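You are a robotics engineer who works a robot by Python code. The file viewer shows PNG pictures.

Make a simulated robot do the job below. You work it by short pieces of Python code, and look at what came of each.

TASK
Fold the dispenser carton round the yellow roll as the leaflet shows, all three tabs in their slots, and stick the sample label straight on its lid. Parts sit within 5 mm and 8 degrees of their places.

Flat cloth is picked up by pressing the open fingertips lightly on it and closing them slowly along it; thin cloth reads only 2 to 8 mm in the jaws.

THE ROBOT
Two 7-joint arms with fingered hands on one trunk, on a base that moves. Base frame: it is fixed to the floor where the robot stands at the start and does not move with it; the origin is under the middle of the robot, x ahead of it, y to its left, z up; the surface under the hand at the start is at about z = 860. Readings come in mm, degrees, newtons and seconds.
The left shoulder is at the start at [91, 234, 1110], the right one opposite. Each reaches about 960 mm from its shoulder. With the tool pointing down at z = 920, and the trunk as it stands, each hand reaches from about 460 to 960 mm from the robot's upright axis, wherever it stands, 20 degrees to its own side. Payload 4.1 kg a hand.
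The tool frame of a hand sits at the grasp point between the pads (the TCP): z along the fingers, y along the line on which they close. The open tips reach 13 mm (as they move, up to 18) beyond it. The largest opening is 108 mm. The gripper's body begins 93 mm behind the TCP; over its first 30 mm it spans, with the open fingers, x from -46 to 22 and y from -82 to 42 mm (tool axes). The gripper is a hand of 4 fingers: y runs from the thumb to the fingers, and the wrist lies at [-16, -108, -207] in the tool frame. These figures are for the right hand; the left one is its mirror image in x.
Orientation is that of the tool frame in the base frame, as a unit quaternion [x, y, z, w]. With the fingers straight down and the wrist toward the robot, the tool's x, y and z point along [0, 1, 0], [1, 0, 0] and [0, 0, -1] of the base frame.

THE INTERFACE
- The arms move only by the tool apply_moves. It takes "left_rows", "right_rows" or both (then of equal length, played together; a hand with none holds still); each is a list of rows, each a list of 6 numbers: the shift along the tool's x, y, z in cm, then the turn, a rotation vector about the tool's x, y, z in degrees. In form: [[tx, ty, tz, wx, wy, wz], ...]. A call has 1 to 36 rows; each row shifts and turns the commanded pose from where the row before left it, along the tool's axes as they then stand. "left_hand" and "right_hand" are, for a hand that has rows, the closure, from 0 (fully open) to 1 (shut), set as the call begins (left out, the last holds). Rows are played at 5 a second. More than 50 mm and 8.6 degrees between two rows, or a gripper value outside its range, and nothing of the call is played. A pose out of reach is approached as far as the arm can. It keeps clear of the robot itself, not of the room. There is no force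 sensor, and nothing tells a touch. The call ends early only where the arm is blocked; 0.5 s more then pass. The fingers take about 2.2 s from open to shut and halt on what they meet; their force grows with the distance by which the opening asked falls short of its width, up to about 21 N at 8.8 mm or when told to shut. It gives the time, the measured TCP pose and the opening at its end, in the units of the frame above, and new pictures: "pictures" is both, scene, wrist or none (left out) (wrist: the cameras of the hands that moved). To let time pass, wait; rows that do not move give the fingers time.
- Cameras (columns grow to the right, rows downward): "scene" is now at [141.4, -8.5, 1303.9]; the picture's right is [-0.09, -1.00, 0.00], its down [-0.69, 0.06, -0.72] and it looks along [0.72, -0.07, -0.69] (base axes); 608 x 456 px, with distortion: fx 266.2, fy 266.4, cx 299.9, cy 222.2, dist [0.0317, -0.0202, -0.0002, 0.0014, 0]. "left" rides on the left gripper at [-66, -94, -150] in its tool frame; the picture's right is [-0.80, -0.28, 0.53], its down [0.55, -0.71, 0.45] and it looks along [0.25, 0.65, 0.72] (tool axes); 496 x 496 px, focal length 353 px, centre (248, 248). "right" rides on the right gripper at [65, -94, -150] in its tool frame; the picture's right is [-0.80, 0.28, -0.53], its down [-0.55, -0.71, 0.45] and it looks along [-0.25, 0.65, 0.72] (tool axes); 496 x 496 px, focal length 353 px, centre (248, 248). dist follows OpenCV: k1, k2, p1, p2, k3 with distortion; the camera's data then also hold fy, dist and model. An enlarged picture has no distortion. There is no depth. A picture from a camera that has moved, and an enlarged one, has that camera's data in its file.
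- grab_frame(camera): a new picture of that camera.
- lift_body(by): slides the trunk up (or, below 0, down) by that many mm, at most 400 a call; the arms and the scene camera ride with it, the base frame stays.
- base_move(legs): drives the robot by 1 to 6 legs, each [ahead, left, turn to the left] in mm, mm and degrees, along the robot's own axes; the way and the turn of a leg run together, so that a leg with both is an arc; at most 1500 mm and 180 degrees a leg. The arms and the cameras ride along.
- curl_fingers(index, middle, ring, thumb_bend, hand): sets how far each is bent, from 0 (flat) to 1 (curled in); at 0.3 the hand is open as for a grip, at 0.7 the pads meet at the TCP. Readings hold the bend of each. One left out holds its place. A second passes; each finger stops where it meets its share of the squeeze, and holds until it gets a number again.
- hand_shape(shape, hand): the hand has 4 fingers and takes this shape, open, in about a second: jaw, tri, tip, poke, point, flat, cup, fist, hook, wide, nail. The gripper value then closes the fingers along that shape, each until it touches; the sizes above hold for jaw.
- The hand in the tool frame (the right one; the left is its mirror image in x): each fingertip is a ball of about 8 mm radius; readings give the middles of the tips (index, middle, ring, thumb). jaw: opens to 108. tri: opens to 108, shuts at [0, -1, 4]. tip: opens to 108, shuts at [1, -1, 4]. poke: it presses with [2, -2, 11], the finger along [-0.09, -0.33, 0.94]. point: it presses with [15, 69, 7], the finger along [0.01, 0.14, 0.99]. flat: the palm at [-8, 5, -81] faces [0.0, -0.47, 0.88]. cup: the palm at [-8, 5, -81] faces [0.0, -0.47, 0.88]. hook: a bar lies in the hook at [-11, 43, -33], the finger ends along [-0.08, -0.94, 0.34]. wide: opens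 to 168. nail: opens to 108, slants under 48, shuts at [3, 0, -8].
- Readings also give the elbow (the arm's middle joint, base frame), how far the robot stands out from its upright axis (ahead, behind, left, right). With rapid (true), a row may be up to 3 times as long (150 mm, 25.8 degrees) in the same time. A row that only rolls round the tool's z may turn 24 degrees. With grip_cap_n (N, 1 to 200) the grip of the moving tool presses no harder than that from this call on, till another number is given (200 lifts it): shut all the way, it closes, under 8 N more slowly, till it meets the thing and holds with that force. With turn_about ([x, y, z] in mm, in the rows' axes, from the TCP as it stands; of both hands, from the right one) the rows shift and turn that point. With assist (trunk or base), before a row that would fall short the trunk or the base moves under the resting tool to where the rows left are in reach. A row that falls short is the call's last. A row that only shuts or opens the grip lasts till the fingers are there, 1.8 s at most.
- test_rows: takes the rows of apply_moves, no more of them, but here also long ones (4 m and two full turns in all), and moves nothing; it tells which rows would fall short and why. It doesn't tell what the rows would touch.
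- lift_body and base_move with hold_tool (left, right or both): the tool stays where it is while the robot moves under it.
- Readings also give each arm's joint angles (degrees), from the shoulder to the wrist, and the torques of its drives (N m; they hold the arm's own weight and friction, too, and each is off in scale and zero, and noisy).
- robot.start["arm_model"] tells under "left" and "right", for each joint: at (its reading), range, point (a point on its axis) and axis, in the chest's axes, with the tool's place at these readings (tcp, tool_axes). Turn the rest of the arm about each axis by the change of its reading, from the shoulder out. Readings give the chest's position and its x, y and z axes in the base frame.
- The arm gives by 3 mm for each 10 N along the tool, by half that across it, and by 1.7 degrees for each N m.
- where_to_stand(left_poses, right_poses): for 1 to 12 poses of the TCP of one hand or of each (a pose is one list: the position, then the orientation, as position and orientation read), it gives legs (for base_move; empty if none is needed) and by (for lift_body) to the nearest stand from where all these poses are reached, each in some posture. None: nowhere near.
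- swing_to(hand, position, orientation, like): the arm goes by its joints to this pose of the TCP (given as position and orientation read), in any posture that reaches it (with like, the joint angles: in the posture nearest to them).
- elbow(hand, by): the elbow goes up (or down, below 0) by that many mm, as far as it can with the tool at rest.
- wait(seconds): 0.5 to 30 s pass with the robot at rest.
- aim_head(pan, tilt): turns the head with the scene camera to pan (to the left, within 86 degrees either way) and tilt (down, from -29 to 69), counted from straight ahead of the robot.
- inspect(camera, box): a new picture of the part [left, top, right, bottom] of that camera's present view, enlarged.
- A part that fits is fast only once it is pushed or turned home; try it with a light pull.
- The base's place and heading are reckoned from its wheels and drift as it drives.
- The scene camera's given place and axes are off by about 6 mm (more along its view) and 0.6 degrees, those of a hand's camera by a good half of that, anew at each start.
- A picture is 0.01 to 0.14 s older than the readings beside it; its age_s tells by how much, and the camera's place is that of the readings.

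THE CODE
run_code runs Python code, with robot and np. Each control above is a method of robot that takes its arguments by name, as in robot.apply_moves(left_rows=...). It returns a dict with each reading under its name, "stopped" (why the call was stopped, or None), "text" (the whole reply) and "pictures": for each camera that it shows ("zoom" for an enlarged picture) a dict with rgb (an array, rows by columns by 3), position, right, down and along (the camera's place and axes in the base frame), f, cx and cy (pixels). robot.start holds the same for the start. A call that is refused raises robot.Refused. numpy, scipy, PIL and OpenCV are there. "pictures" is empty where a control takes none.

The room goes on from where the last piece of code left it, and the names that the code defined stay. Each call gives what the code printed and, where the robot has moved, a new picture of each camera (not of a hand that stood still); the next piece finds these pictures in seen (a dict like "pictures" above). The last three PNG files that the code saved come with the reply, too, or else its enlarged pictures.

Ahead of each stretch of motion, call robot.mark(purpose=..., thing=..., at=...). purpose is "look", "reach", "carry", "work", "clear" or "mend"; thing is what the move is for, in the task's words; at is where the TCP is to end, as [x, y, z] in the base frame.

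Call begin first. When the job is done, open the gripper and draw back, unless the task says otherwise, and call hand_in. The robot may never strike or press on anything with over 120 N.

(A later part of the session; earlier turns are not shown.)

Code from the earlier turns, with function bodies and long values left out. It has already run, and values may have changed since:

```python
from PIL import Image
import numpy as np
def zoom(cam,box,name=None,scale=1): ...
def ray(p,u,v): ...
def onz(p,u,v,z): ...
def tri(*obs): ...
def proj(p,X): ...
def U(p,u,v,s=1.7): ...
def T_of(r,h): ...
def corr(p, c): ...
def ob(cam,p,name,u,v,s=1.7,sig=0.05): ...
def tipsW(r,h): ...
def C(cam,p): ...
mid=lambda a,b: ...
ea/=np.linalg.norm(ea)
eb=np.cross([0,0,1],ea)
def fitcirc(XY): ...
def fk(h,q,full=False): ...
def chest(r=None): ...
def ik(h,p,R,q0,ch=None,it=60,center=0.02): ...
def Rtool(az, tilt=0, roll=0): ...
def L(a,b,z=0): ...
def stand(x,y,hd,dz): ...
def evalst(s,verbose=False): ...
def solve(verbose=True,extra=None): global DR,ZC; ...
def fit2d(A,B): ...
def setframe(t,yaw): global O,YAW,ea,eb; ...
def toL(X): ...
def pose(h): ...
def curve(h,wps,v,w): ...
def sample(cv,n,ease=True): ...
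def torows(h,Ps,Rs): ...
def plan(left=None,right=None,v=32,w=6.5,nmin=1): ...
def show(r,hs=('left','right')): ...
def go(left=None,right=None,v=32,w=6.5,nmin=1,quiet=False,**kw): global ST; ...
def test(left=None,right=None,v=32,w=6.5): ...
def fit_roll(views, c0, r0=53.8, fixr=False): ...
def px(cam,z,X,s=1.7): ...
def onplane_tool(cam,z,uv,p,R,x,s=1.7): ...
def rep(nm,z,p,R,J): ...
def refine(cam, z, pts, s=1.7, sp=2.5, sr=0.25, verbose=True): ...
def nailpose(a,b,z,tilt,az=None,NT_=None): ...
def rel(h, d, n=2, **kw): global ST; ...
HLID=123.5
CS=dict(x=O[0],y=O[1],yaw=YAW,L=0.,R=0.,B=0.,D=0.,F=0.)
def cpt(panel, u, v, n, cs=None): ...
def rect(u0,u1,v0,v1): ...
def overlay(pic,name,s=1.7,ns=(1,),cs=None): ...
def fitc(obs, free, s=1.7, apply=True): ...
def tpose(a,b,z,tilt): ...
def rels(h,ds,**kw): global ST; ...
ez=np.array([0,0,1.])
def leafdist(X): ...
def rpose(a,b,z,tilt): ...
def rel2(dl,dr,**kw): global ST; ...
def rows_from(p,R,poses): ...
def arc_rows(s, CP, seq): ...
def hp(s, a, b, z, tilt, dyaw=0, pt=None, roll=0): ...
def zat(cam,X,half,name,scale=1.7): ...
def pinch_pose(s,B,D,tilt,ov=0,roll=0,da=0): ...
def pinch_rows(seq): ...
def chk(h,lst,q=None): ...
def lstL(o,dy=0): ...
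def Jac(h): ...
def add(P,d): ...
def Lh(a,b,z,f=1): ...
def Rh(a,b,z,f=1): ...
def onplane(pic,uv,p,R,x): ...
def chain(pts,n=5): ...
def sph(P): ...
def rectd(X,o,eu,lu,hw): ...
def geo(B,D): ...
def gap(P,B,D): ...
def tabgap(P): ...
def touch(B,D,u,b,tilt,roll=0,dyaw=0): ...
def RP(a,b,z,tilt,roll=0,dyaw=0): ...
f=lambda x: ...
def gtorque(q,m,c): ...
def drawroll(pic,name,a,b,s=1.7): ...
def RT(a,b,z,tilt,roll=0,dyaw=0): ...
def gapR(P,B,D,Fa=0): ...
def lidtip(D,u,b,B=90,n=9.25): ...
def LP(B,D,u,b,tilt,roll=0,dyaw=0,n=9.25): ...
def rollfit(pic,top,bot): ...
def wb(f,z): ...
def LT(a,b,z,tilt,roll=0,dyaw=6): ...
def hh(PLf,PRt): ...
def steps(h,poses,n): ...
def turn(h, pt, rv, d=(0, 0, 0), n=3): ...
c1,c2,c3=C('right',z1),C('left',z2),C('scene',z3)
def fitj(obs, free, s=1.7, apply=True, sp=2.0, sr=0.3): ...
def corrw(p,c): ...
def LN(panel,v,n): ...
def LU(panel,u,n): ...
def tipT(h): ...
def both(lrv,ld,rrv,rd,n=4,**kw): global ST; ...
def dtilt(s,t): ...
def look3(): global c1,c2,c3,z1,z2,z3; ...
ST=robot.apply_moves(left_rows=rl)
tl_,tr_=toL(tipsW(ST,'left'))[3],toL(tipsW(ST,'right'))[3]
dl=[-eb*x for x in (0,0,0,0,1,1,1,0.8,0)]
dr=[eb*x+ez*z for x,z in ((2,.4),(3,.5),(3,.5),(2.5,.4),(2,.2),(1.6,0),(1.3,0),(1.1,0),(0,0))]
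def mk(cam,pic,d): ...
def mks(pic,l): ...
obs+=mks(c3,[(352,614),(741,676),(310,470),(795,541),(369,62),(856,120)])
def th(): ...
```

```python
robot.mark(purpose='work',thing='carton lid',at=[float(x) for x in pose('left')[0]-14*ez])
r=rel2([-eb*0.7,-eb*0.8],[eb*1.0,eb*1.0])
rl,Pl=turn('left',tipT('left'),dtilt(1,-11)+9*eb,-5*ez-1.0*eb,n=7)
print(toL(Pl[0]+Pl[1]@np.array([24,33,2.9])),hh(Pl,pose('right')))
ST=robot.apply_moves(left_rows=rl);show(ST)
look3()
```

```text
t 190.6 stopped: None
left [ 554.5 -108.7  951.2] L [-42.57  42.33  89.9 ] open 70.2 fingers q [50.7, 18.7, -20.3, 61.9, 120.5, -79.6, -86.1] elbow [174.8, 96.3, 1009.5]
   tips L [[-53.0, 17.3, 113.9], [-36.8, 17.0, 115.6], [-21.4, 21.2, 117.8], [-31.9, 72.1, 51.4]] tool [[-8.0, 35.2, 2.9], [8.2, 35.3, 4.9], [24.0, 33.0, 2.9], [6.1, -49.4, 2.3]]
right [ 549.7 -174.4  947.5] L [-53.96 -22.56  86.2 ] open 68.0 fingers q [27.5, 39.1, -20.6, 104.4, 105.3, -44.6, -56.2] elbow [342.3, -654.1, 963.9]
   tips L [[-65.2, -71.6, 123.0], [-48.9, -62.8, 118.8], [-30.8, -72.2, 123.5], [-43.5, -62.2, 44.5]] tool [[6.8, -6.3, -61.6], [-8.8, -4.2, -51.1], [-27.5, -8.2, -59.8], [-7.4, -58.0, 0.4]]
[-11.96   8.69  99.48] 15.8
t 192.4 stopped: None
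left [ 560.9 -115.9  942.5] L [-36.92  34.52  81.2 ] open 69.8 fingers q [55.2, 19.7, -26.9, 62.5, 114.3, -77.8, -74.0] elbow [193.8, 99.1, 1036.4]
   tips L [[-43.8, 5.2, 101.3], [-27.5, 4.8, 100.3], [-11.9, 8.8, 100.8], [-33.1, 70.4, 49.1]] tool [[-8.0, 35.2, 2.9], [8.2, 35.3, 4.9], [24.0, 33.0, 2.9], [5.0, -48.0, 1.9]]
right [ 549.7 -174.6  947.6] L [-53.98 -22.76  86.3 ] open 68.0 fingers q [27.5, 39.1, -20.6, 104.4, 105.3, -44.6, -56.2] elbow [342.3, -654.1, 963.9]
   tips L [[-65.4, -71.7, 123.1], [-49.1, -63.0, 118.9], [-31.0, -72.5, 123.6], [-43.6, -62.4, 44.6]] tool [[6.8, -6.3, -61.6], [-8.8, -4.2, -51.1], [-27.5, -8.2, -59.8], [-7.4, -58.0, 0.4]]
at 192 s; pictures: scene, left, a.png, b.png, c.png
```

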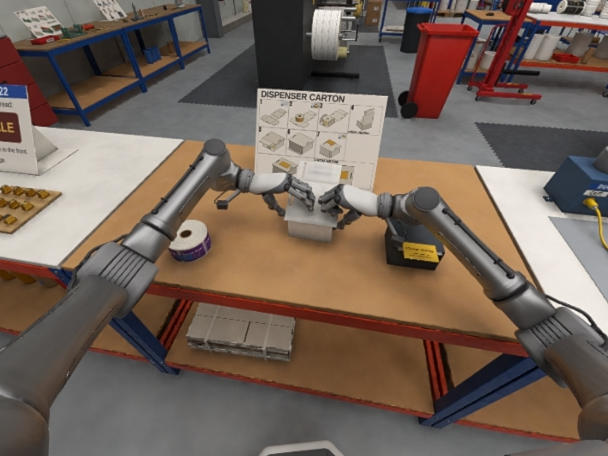

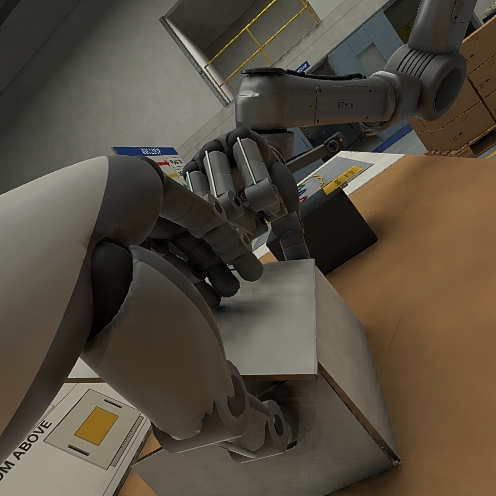

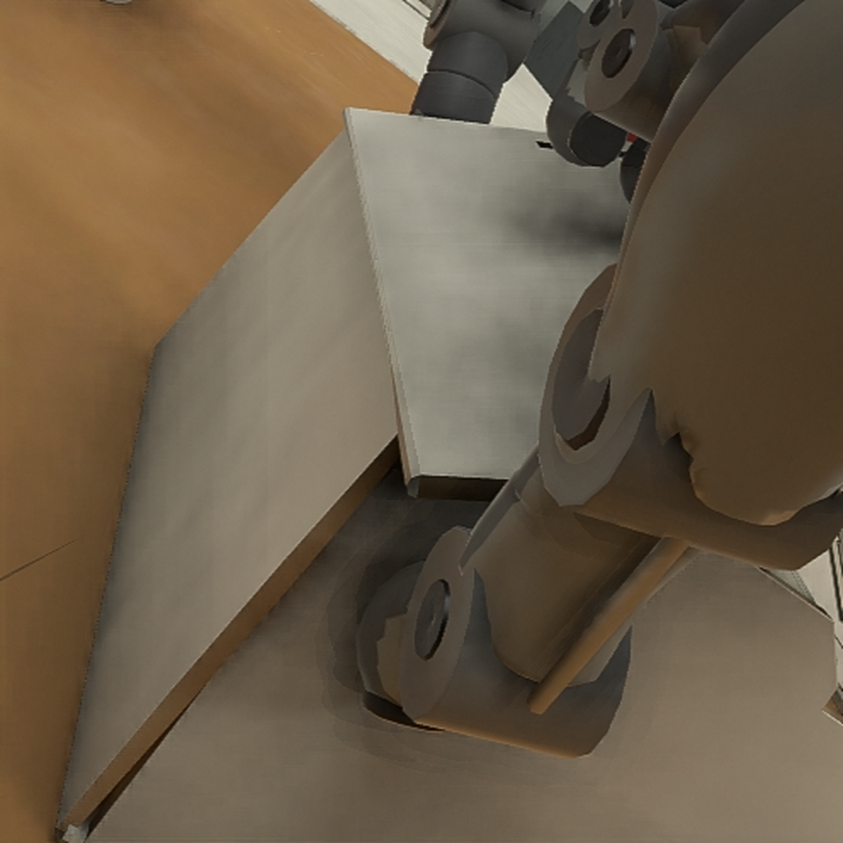

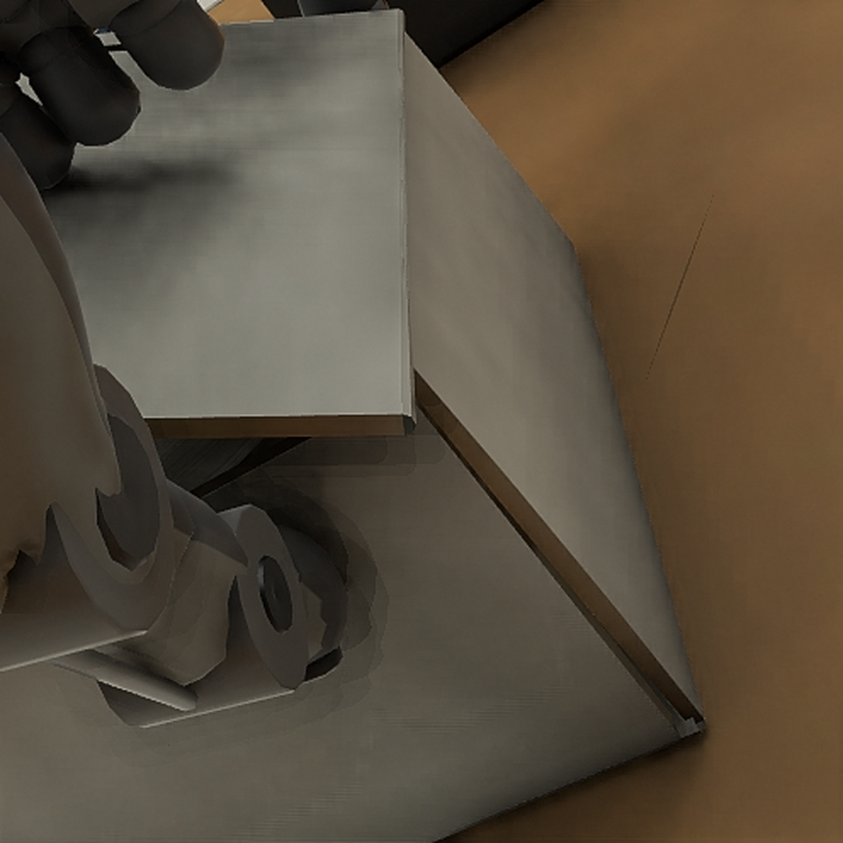

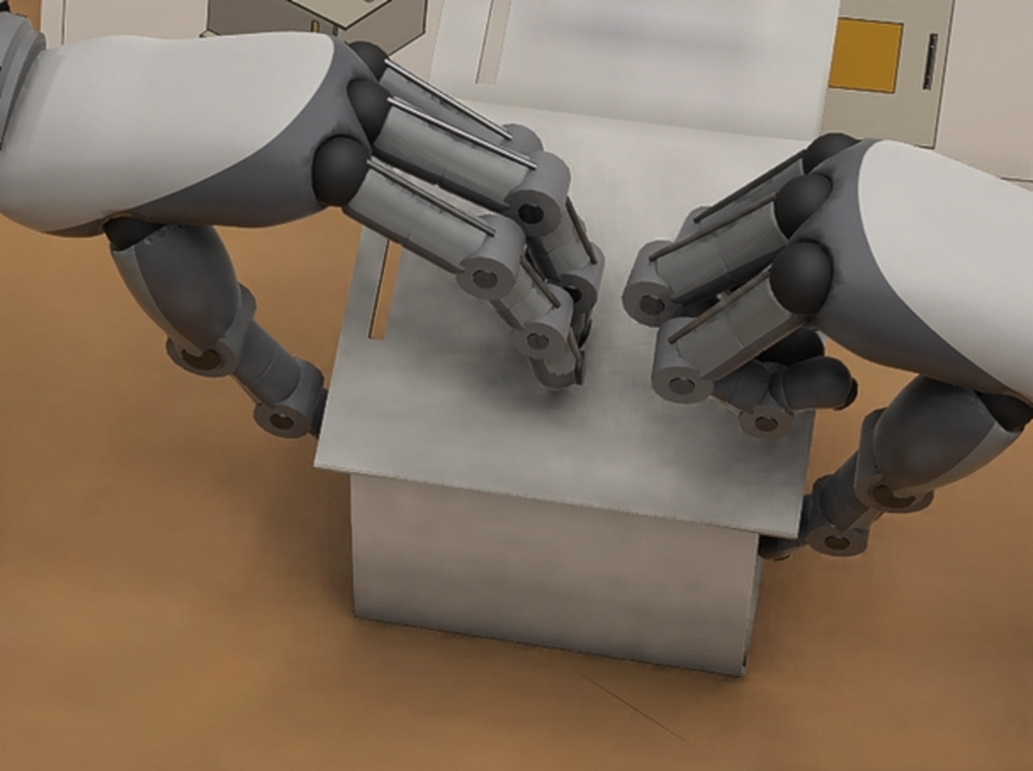

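```python
ST=robot.curl_fingers(index=0.6,middle=0.6,ring=0.6,hand='left');ST=robot.wait(seconds=0.8);show(ST,['left']);print(ST['left_bend'])
robot.mark(purpose='work',thing='yellow roll',at=[float(x) for x in pose('left')[0]-5*eb])
r=rel2([-eb*x-ez*0.5 for x in (1,1,1,1,1)]+[0*eb],None)
look3()
```

```text
t 194.1 stopped: None
left [ 560.7 -115.9  942.5] L [-37.12  34.54  81.2 ] open 55.6 fingers q [55.3, 19.7, -26.9, 62.5, 114.2, -77.9, -74.0] elbow [193.8, 99.1, 1036.4]
   tips L [[-45.6, 14.7, 90.8], [-25.7, 16.2, 92.0], [-7.3, 16.5, 95.9], [-33.2, 70.4, 49.1]] tool [[-9.3, 21.2, 4.8], [10.6, 21.3, 4.2], [29.1, 24.0, 2.1], [5.0, -48.0, 1.9]]
[0.6, 0.6, 0.58, 0.44]
t 195.4 stopped: None
left [ 560.6 -120.5  940.7] L [-37.68  29.97  79.4 ] open 55.1 fingers q [55.4, 19.9, -28.2, 62.8, 114.9, -76.7, -74.1] elbow [191.7, 99.7, 1037.6]
   tips L [[-46.1, 10.1, 89.0], [-26.3, 11.6, 90.2], [-8.0, 13.6, 93.8], [-33.9, 65.9, 47.4]] tool [[-9.3, 21.2, 4.8], [10.6, 21.3, 4.2], [29.1, 22.6, 1.3], [5.0, -48.0, 1.9]]
at 195 s; pictures: scene, left, a.png, b.png, c.png
```

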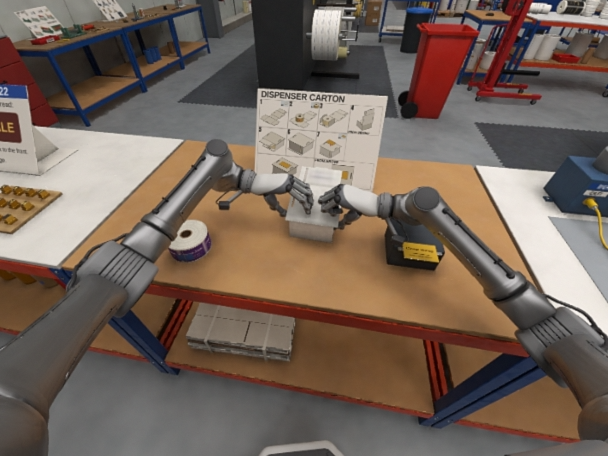

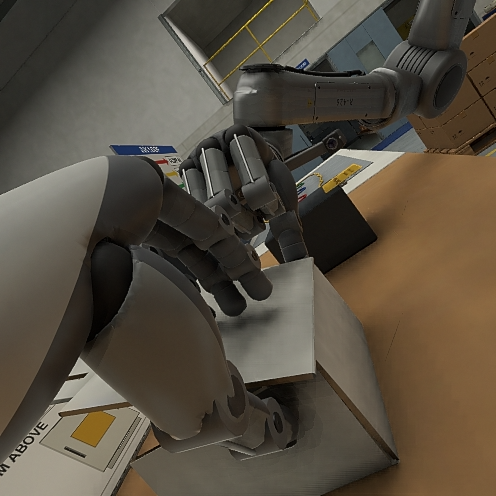

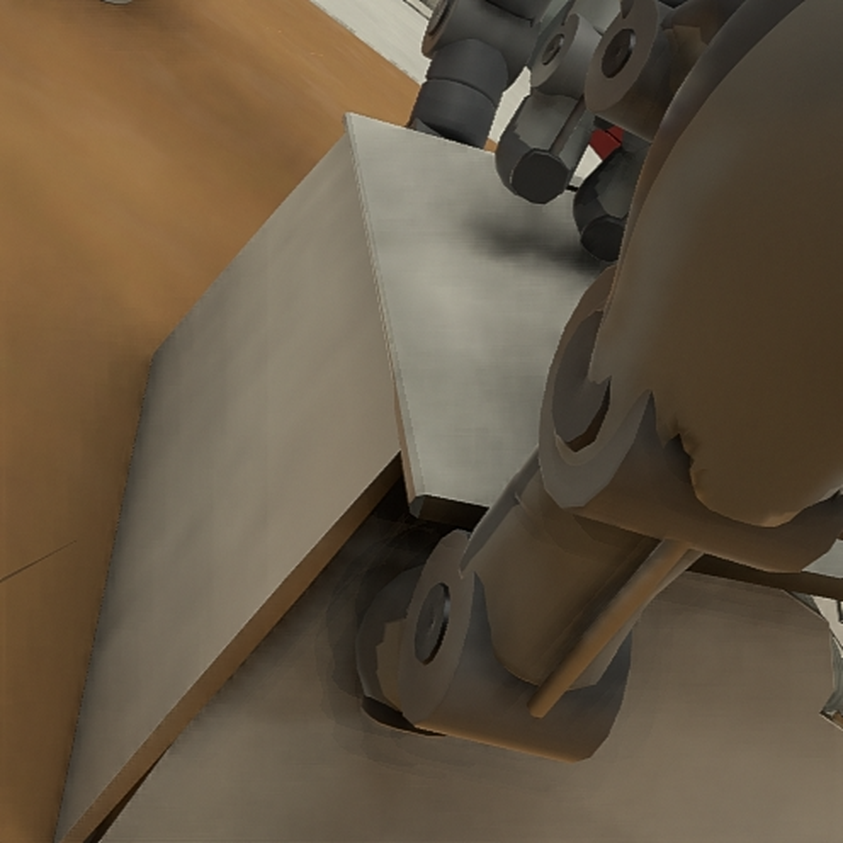

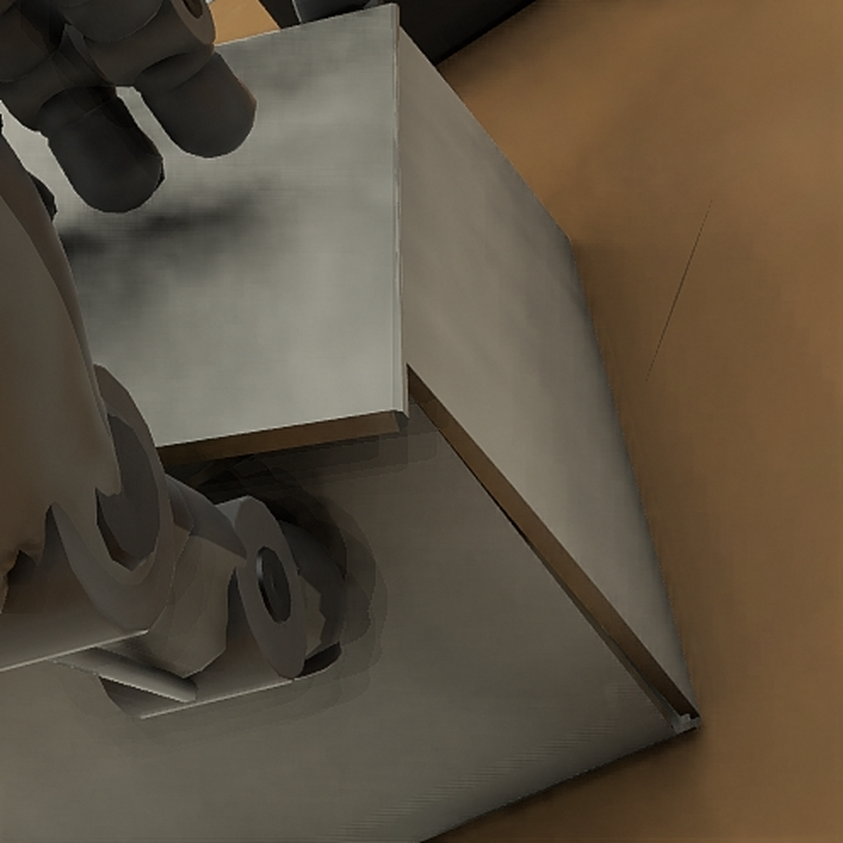

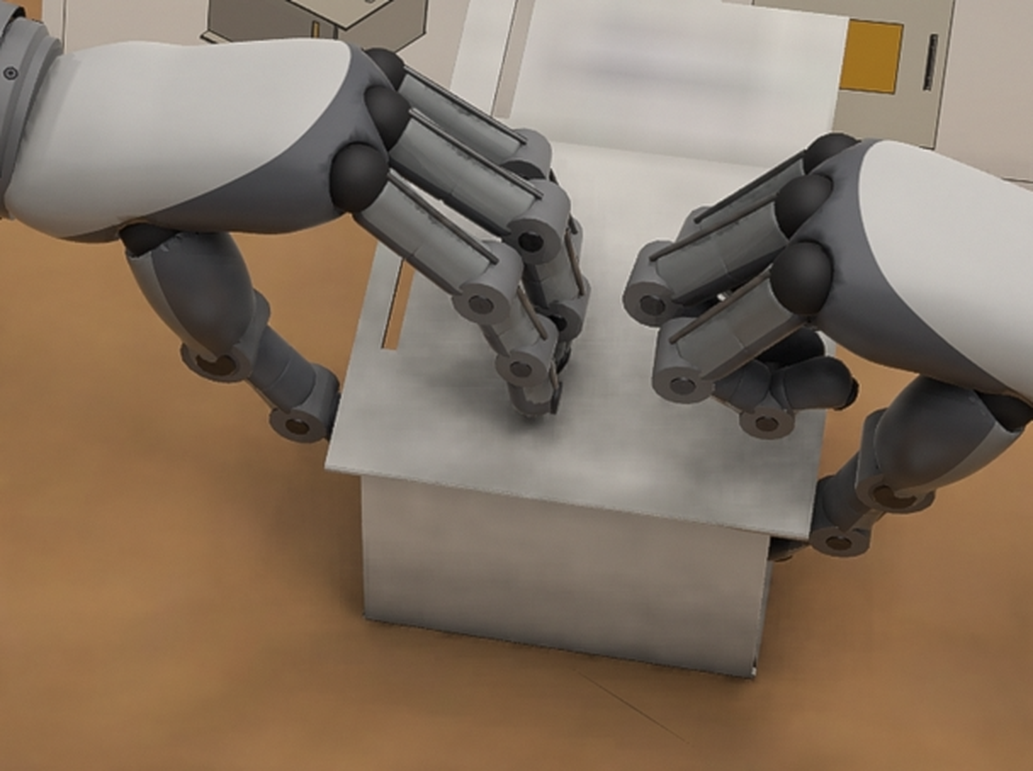

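```python
z4=zoom('left',[40,380,206,496],'a.png',1.7);c4=C('left',z4)
z6=zoom('right',[230,370,356,496],'b.png',1.7);c6=C('right',z6)
CS.update(L=91,R=98,B=91.4,D=65)
obs=mk('right',c1,dict(lidc=(422,495),lide=(487,506),lidf=(494,153),bo=[(398,452),(58,843)],bi=[(400,478),(85,843)],bf=[(152,360),(345,133)],wr=[(160,761),(102,843)],t6=(821,712)))
obs+=mk('left',c2,dict(lidc=(393,410),lide=(158,445),lidf=(330,20),bo=[(408,363),(698,712)],bi=[(409,392),(590,611)],bf=[(572,244),(440,72)],wr=[(520,532),(674,729)],wb=[(600,768),(424,842)]))
obs+=mks(c3,[(364,616),(753,680),(325,466),(808,536),None,None])+[('scene',c3,('F',59,-60.7,-1),(848,18)),('scene',c3,('D',41.8,63.3,-1),(381,348))]
cc=fitj(obs,['x','y','yaw','B','D','L','R']);th()
```

```text
{'x': (600.22, 1.28), 'y': (-148.95, 1.33), 'yaw': (5.93, 0.16), 'B': (90.8, 0.2), 'D': (68.07, 0.36), 'L': (94.3, 1.2), 'R': (99.87, 0.97)}
res [0.1 0.2 0.1 0.3 0.  0.1 0.1 0.2 0.2 0.2 0.  0.1 0.1 0.2 0.1 0.2 0.  0.  0.  0.3 0.3 0.  0.4 0.  0.1 0.8 0.7 0.1 0.2 0.4 0.2]
{'left': array([-0.52, -0.56, -1.54, -0.28, -0.11, -0.01]), 'right': array([ 1.69,  0.21,  0.73, -0.13, -0.02,  0.01]), 'scene': array([-0.26,  0.09,  0.04,  0.04,  0.  , -0.01])}
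L thumb [-32.6  68.3  47.4] 66.8 R thumb [-42.8 -60.   44.9] 62.8
at 195 s; pictures: a.png, b.png
```

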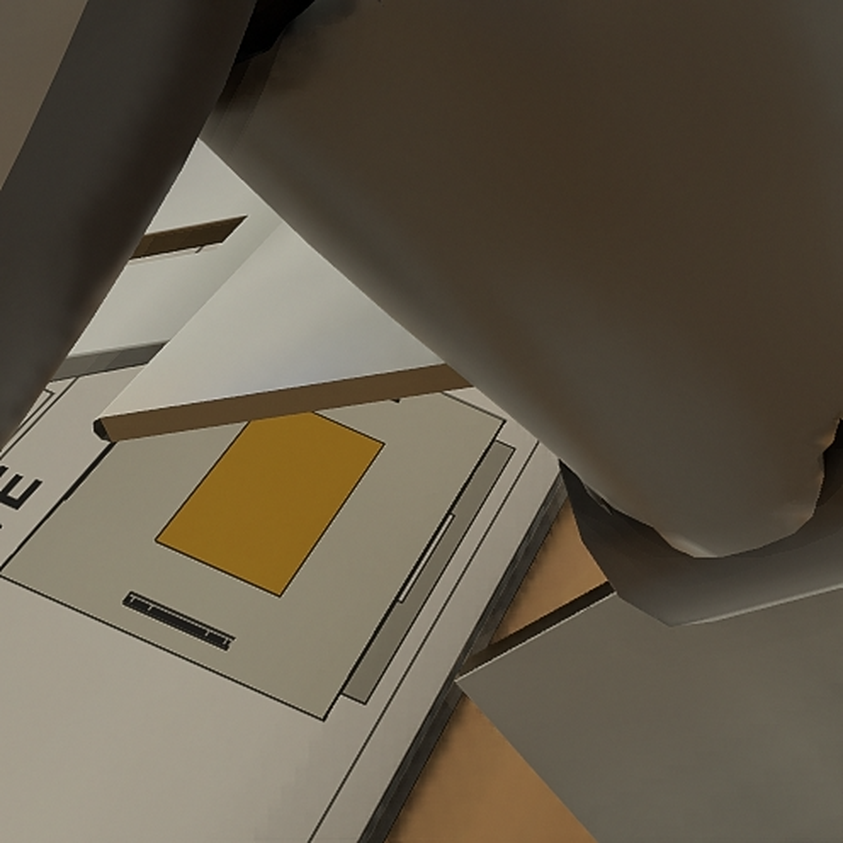

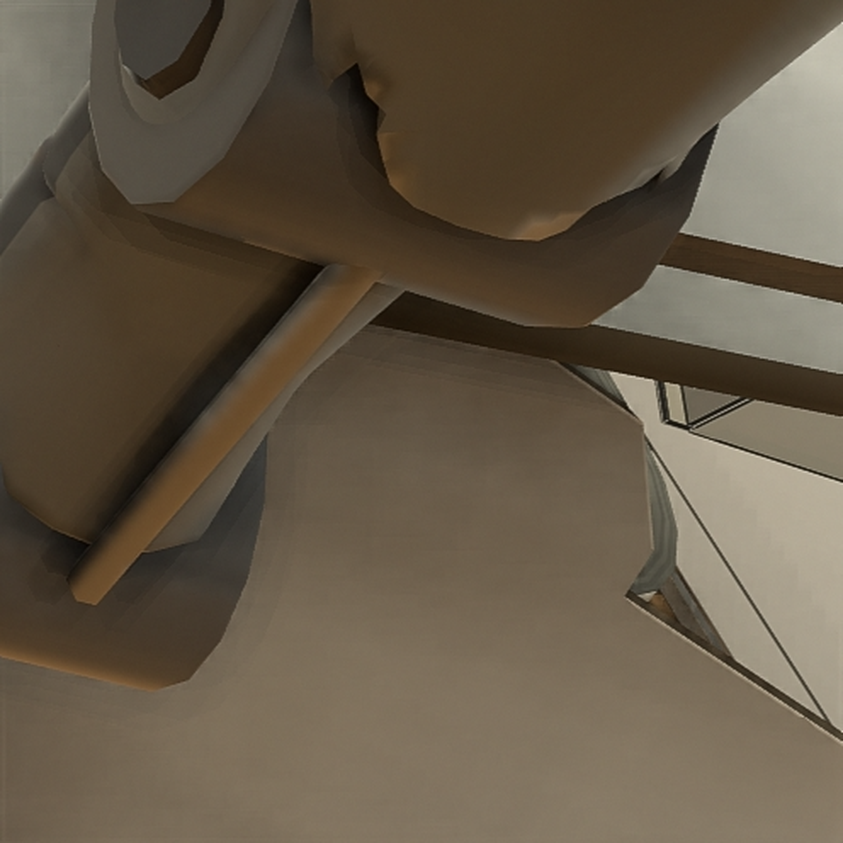

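```python
import inspect as _i
look3()
show(ST); th()
print(ST.keys())
print({k:ST[k] for k in ST if 'bend' in k or 'curl' in k})
```

```text
t 195.4 stopped: None
left [ 560.6 -120.5  940.7] L [-36.47  32.39  79.4 ] open 55.1 fingers q [55.4, 19.9, -28.2, 62.8, 114.9, -76.7, -74.1] elbow [191.7, 99.7, 1037.6]
   tips L [[-44.9, 12.5, 89.0], [-25.1, 14.0, 90.2], [-6.8, 15.9, 93.8], [-32.6, 68.3, 47.4]] tool [[-9.3, 21.2, 4.8], [10.6, 21.3, 4.2], [29.1, 22.6, 1.3], [5.0, -48.0, 1.9]]
right [ 549.5 -174.6  947.9] L [-53.1  -20.27  86.6 ] open 68.3 fingers q [27.5, 39.1, -20.6, 104.4, 105.3, -44.6, -56.2] elbow [342.3, -654.1, 963.9]
   tips L [[-64.6, -69.2, 123.4], [-48.3, -60.5, 119.2], [-30.2, -70.1, 123.9], [-42.8, -60.0, 44.9]] tool [[6.8, -6.3, -61.6], [-8.8, -4.2, -51.1], [-27.5, -8.2, -59.8], [-7.4, -58.0, 0.4]]
L thumb [-32.6  68.3  47.4] 66.8 R thumb [-42.8 -60.   44.9] 62.8
dict_keys(['stopped', 'text', 'time_s', 'left_position', 'left_orientation', 'left_opening', 'left_shape', 'left_bend', 'left_fingertips', 'left_joint angles', 'left_joint torques', 'left_elbow', 'right_position', 'right_orientation', 'right_opening', 'right_shape', 'right_bend', 'right_fingertips', 'right_joint angles', 'right_joint torques', 'right_elbow', "left joints allow a turn about the tool's z of", 'trunk travel left (down, up)', 'robot x, y, heading', 'stands out', 'chest position', 'chest axes', 'head pan, tilt', 'pictures'])
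{'left_bend': [0.6, 0.6, 0.58, 0.44], 'right_bend': [1.0, 0.93, 0.95, 0.12]}
at 195 s; pictures: a.png, b.png, c.png
```

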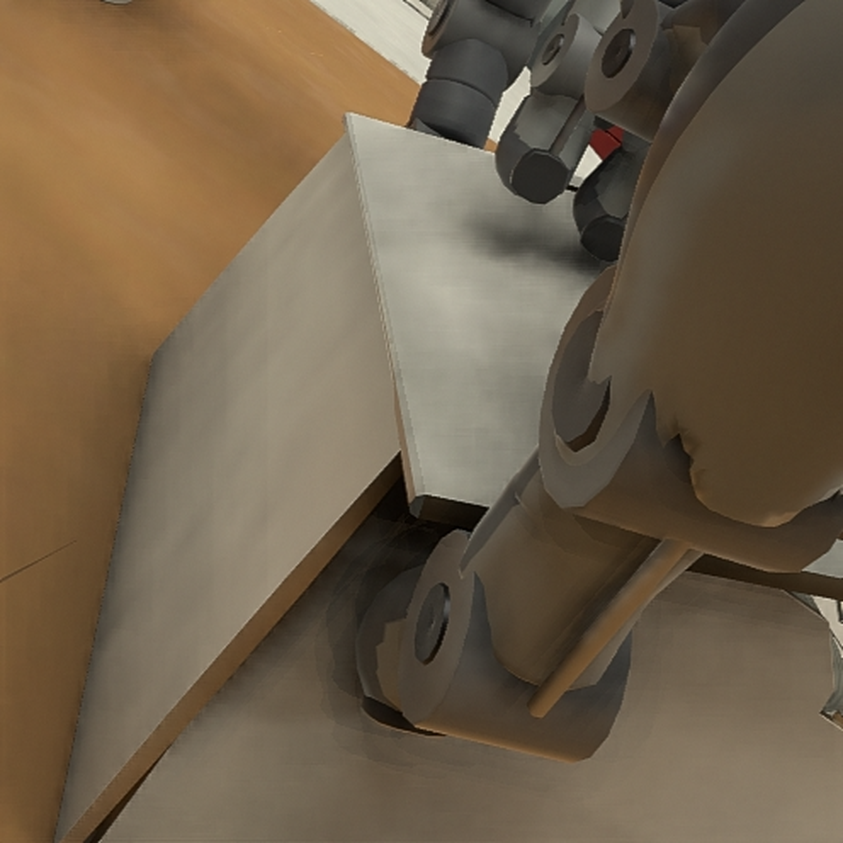

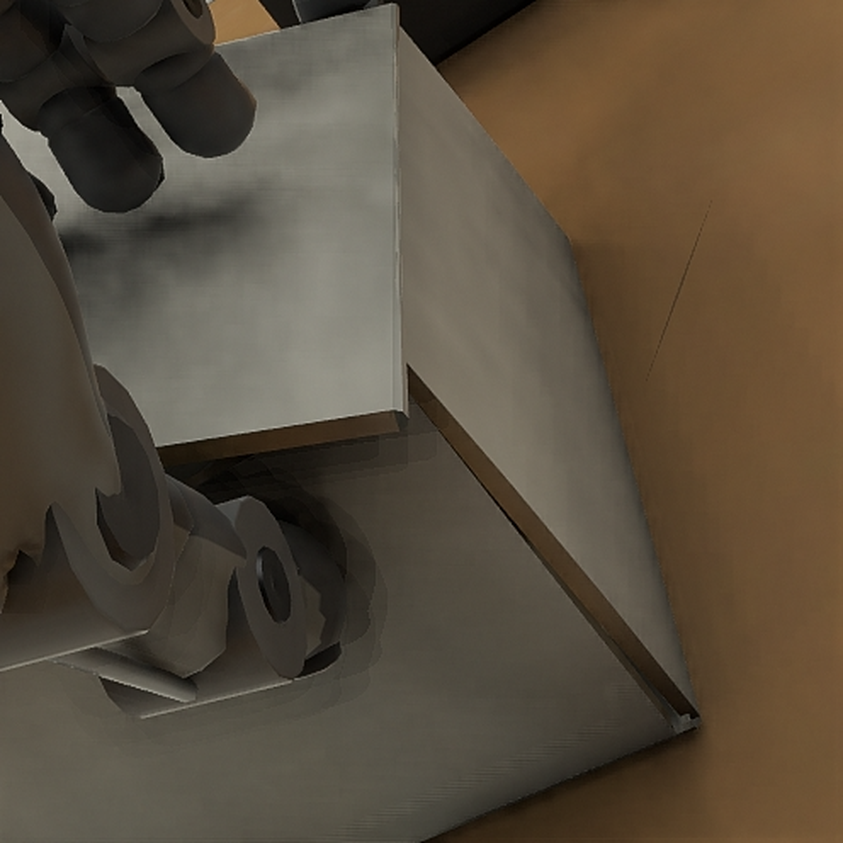

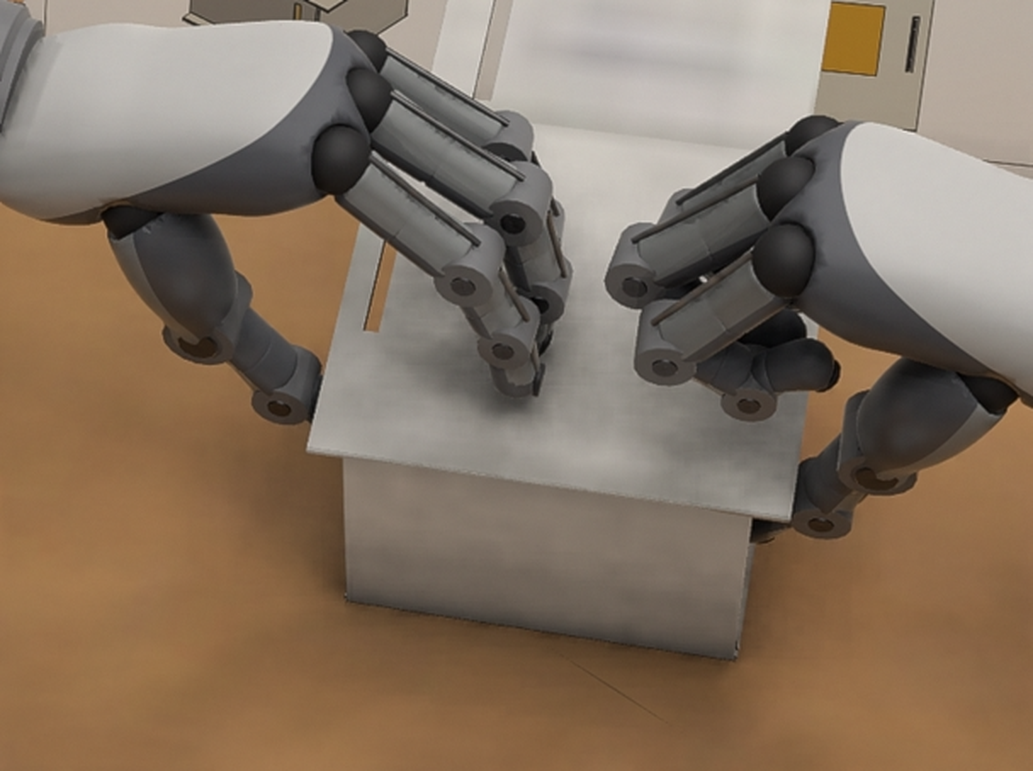

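```python
for cam,n in (('left','a.png'),('right','b.png'),('scene','c.png')):
    g=robot.grab_frame(camera=cam)['pictures'][cam]
    im=Image.fromarray(g['rgb']);im=im.resize((int(im.width*1.9),int(im.height*1.9)),Image.LANCZOS);im.save(n)
```

```text
at 195 s; pictures: a.png, b.png, c.png
```

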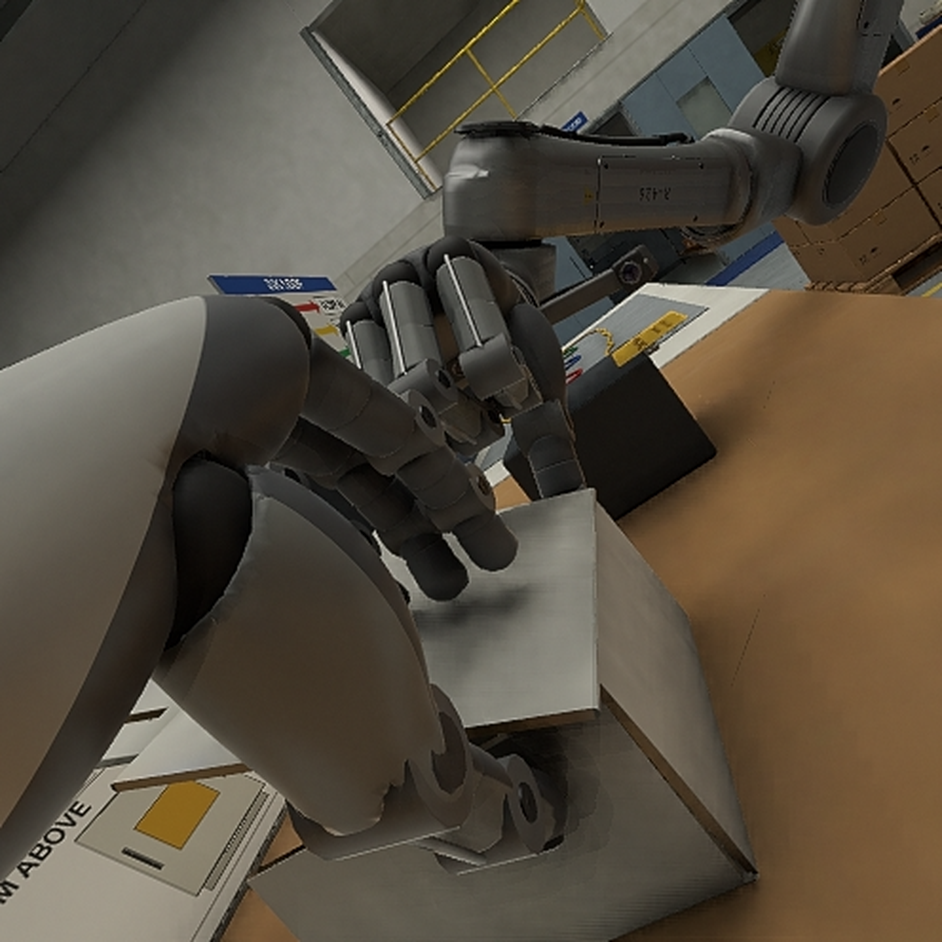

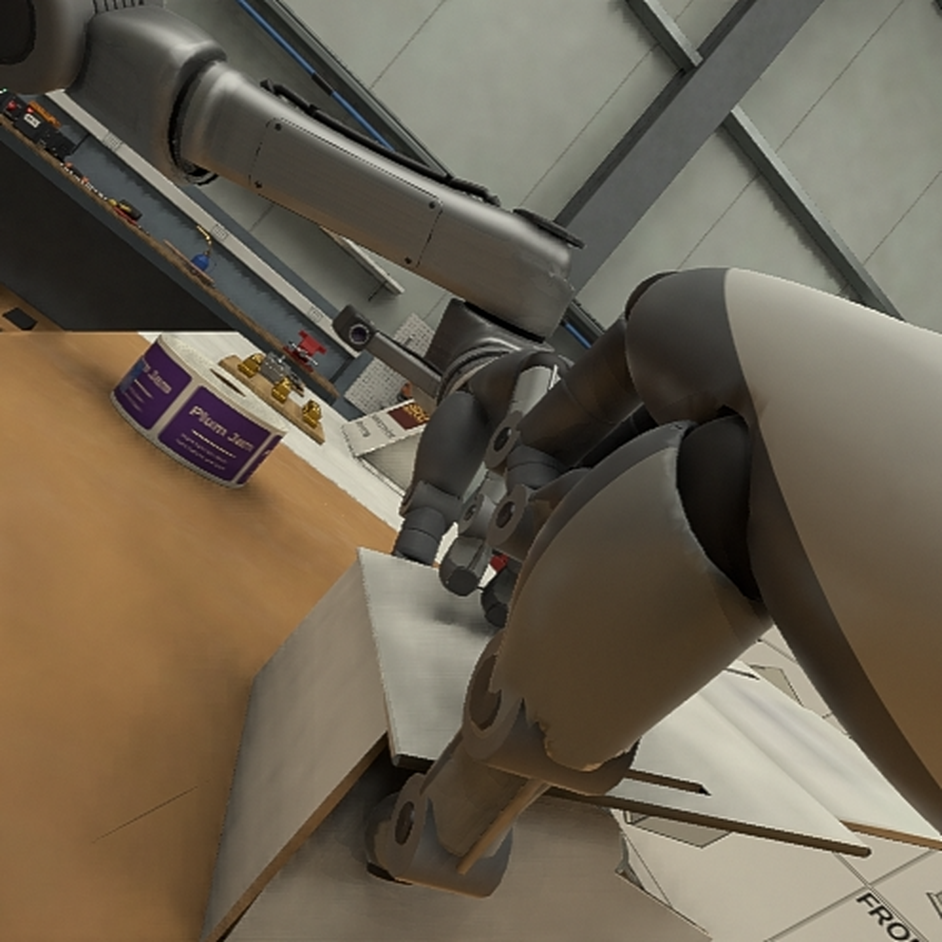

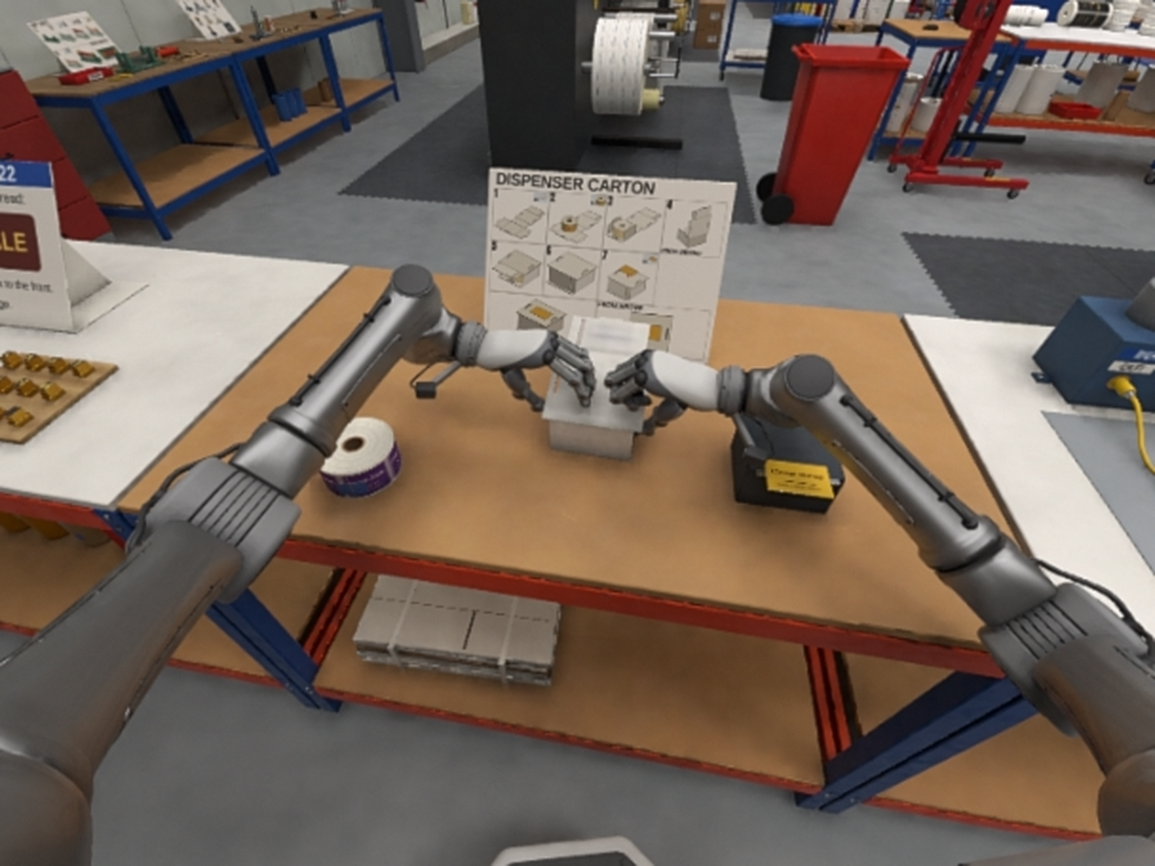

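```python
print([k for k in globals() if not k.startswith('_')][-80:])
z4=zoom('left',[90,396,190,496],'a.png',1.7);c4=C('left',z4)
z6=zoom('right',[290,396,390,496],'b.png',1.7);c6=C('right',z6)
try: print(len(obs),[(o[0],o[2] if isinstance(o[2][0],str) else o[2][0][0],o[3]) for o in obs])
except Exception as e: print(e)
```

```text
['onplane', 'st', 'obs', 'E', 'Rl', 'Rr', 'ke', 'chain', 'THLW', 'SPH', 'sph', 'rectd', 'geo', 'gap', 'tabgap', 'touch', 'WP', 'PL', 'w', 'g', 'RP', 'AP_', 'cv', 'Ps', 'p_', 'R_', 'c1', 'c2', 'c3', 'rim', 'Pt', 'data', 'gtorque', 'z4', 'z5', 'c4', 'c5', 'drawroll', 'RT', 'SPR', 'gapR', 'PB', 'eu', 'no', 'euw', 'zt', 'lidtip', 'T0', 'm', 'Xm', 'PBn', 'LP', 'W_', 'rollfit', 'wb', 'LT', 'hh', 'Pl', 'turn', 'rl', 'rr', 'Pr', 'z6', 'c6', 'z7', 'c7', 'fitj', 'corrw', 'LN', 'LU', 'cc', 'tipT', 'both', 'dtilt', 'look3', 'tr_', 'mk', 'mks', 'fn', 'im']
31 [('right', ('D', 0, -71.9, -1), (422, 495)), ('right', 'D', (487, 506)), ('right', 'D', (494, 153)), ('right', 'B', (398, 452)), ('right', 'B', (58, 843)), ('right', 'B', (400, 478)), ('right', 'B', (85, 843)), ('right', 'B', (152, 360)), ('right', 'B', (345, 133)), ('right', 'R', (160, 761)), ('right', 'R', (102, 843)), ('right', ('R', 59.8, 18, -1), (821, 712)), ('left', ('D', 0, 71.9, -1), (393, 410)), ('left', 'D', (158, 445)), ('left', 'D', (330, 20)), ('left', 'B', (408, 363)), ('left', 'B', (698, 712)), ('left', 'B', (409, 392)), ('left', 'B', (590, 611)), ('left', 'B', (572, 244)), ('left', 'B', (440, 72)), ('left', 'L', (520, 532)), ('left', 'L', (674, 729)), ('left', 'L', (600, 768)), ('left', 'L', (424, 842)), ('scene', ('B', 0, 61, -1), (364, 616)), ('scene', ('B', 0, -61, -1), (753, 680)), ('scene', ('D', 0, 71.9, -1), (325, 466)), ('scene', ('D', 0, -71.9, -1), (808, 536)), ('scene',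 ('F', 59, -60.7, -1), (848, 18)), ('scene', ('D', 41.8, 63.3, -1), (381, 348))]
at 195 s; pictures: a.png, b.png
```

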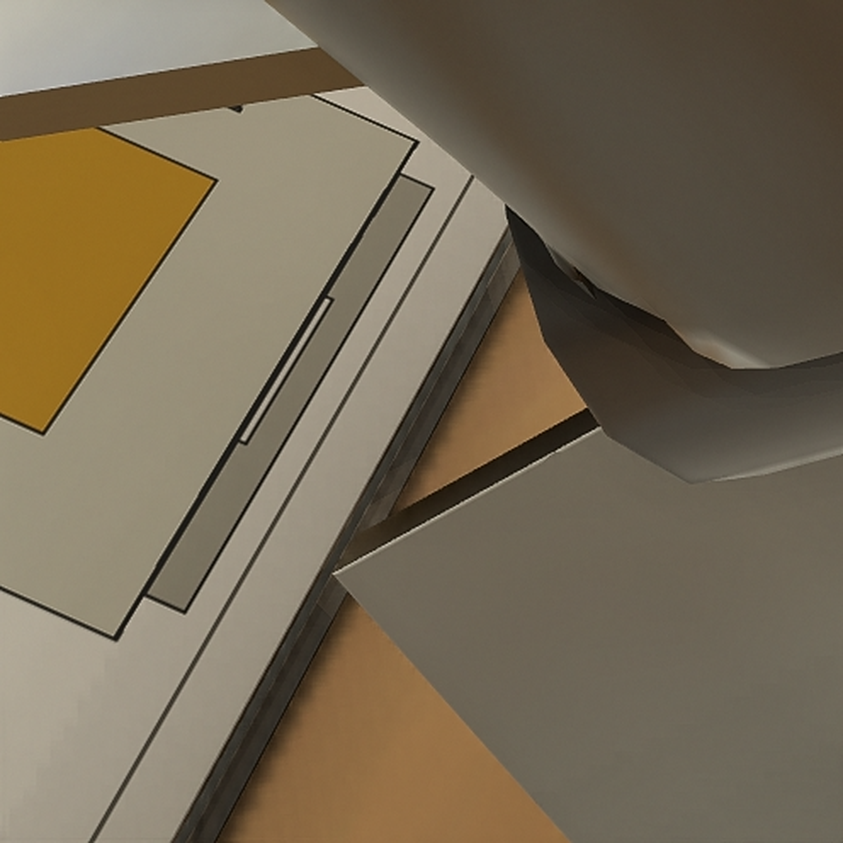

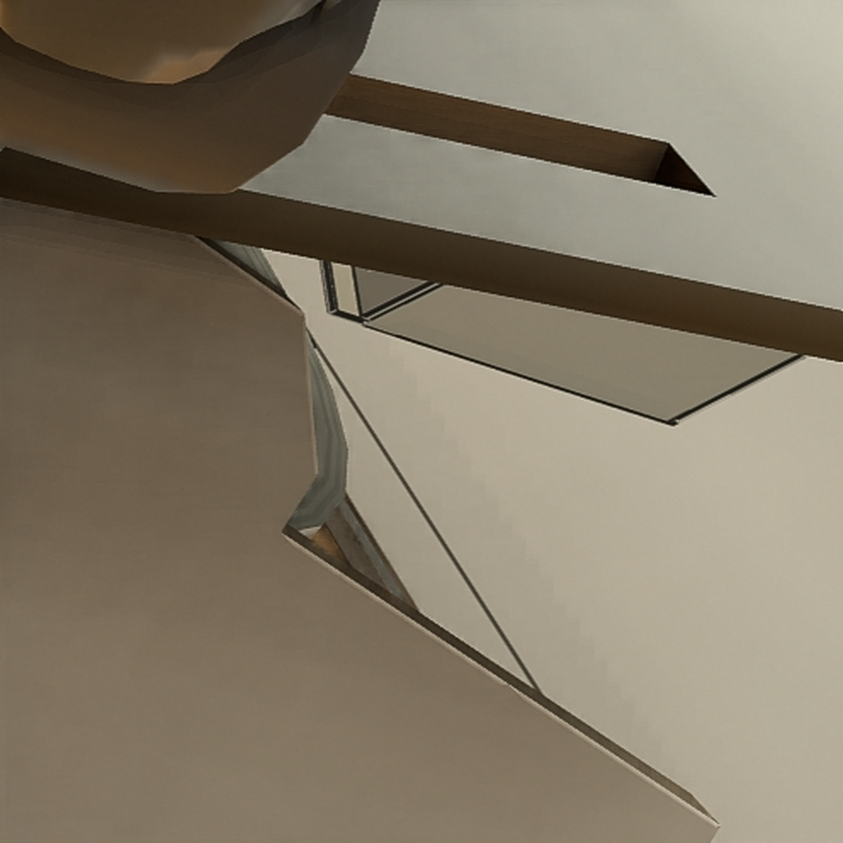

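```python
obs2=obs+mk('left',c4,dict(wfc=(333,573),wf=(570,843),wt=(600,428)))+mk('right',c6,dict(t4=(305,315),t5=(316,475),t6=(285,535),wfc=(719,827)))
cc=fitj(obs2,['x','y','yaw','L','R','B','D','F'])
th()
```

```text
{'x': (600.24, 1.27), 'y': (-148.85, 1.25), 'yaw': (5.95, 0.15), 'L': (92.64, 0.39), 'R': (99.45, 0.51), 'B': (90.79, 0.16), 'D': (67.06, 0.52), 'F': (4.08, 1.59)}
res [0.1 0.1 0.  0.3 0.  0.1 0.1 0.2 0.3 0.2 0.  0.4 0.2 0.  0.  0.2 0.1 0.  0.1 0.4 0.4 0.3 0.3 0.  0.1 0.8 0.7 0.1 0.2 0.2 0.5 0.1 0.1 0.2 0.1 0.3 0.3 0. ]
{'left': array([-1.05, -0.1 , -1.02, -0.2 , -0.25,  0.02]), 'right': array([ 1.38, -0.35,  0.59,  0.02, -0.11, -0.02]), 'scene': array([-0.07,  0.11,  0.01,  0.06,  0.02, -0.02])}
L thumb [-32.6  68.3  47.4] 68.1 R thumb [-42.9 -60.   44.9] 63.1
at 195 s; pictures: none, as the robot has not moved
```

```python
ring=np.array(ST['left_fingertips'][2],float)
# direction check
rl,Pl=turn('left',ring,-3.6*ea,n=4)
print('thumb after',toL(Pl[0]+Pl[1]@tipT('left')),'ring',toL(Pl[0]+Pl[1]@ring))
rr,Pr=turn('right',tipT('right'),0*ea,d=-3.2*eb,n=4)
print(np.round(rl,2),np.round(rr,2))
```

```text
thumb after [-32.57  65.23  44.18] ring [-6.82 15.85 93.82]
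[[-0.    0.    0.03 -0.9  -0.02 -0.06]
 [-0.    0.    0.03 -0.9  -0.02 -0.06]
 [-0.    0.    0.03 -0.9  -0.02 -0.06]
 [-0.    0.    0.03 -0.9  -0.02 -0.06]] [[-0.   -0.05 -0.06  0.    0.    0.  ]
 [-0.   -0.05 -0.06  0.    0.    0.  ]
 [-0.   -0.05 -0.06  0.    0.    0.  ]
 [-0.   -0.05 -0.06  0.    0.    0.  ]]
at 195 s; pictures: none, as the robot has not moved
```

```python
robot.mark(purpose='work',thing='side walls of the carton (centre the yellow roll)',at=[float(x) for x in Pl[0]])
ST=robot.apply_moves(left_rows=rl,right_rows=rr);show(ST);th()
look3()
```

```text
t 196.5 stopped: None
left [ 560.2 -121.   940.3] L [-36.94  31.85  79.  ] open 55.2 fingers q [54.7, 19.0, -26.3, 60.7, 116.7, -77.7, -76.6] elbow [190.9, 92.3, 1032.3]
   tips L [[-45.5, 12.6, 89.8], [-25.7, 14.1, 90.9], [-5.2, 20.8, 92.3], [-32.8, 65.7, 44.8]] tool [[-9.3, 21.2, 4.8], [10.6, 21.3, 4.2], [31.5, 17.8, -0.1], [5.0, -48.0, 1.9]]
right [ 550.5 -177.6  949.6] L [-52.45 -23.44  88.3 ] open 68.2 fingers q [27.3, 39.3, -20.2, 104.3, 105.7, -45.0, -56.6] elbow [343.4, -654.7, 962.2]
   tips L [[-64.0, -72.4, 125.1], [-47.7, -63.7, 120.9], [-29.6, -73.3, 125.6], [-42.2, -63.1, 46.6]] tool [[6.8, -6.3, -61.6], [-8.8, -4.2, -51.1], [-27.5, -8.2, -59.8], [-7.4, -58.0, 0.4]]
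L thumb [-32.8  65.7  44.8] 68.3 R thumb [-42.2 -63.1  46.6] 62.8
at 196 s; pictures: scene, right, left, a.png, b.png, c.png
```

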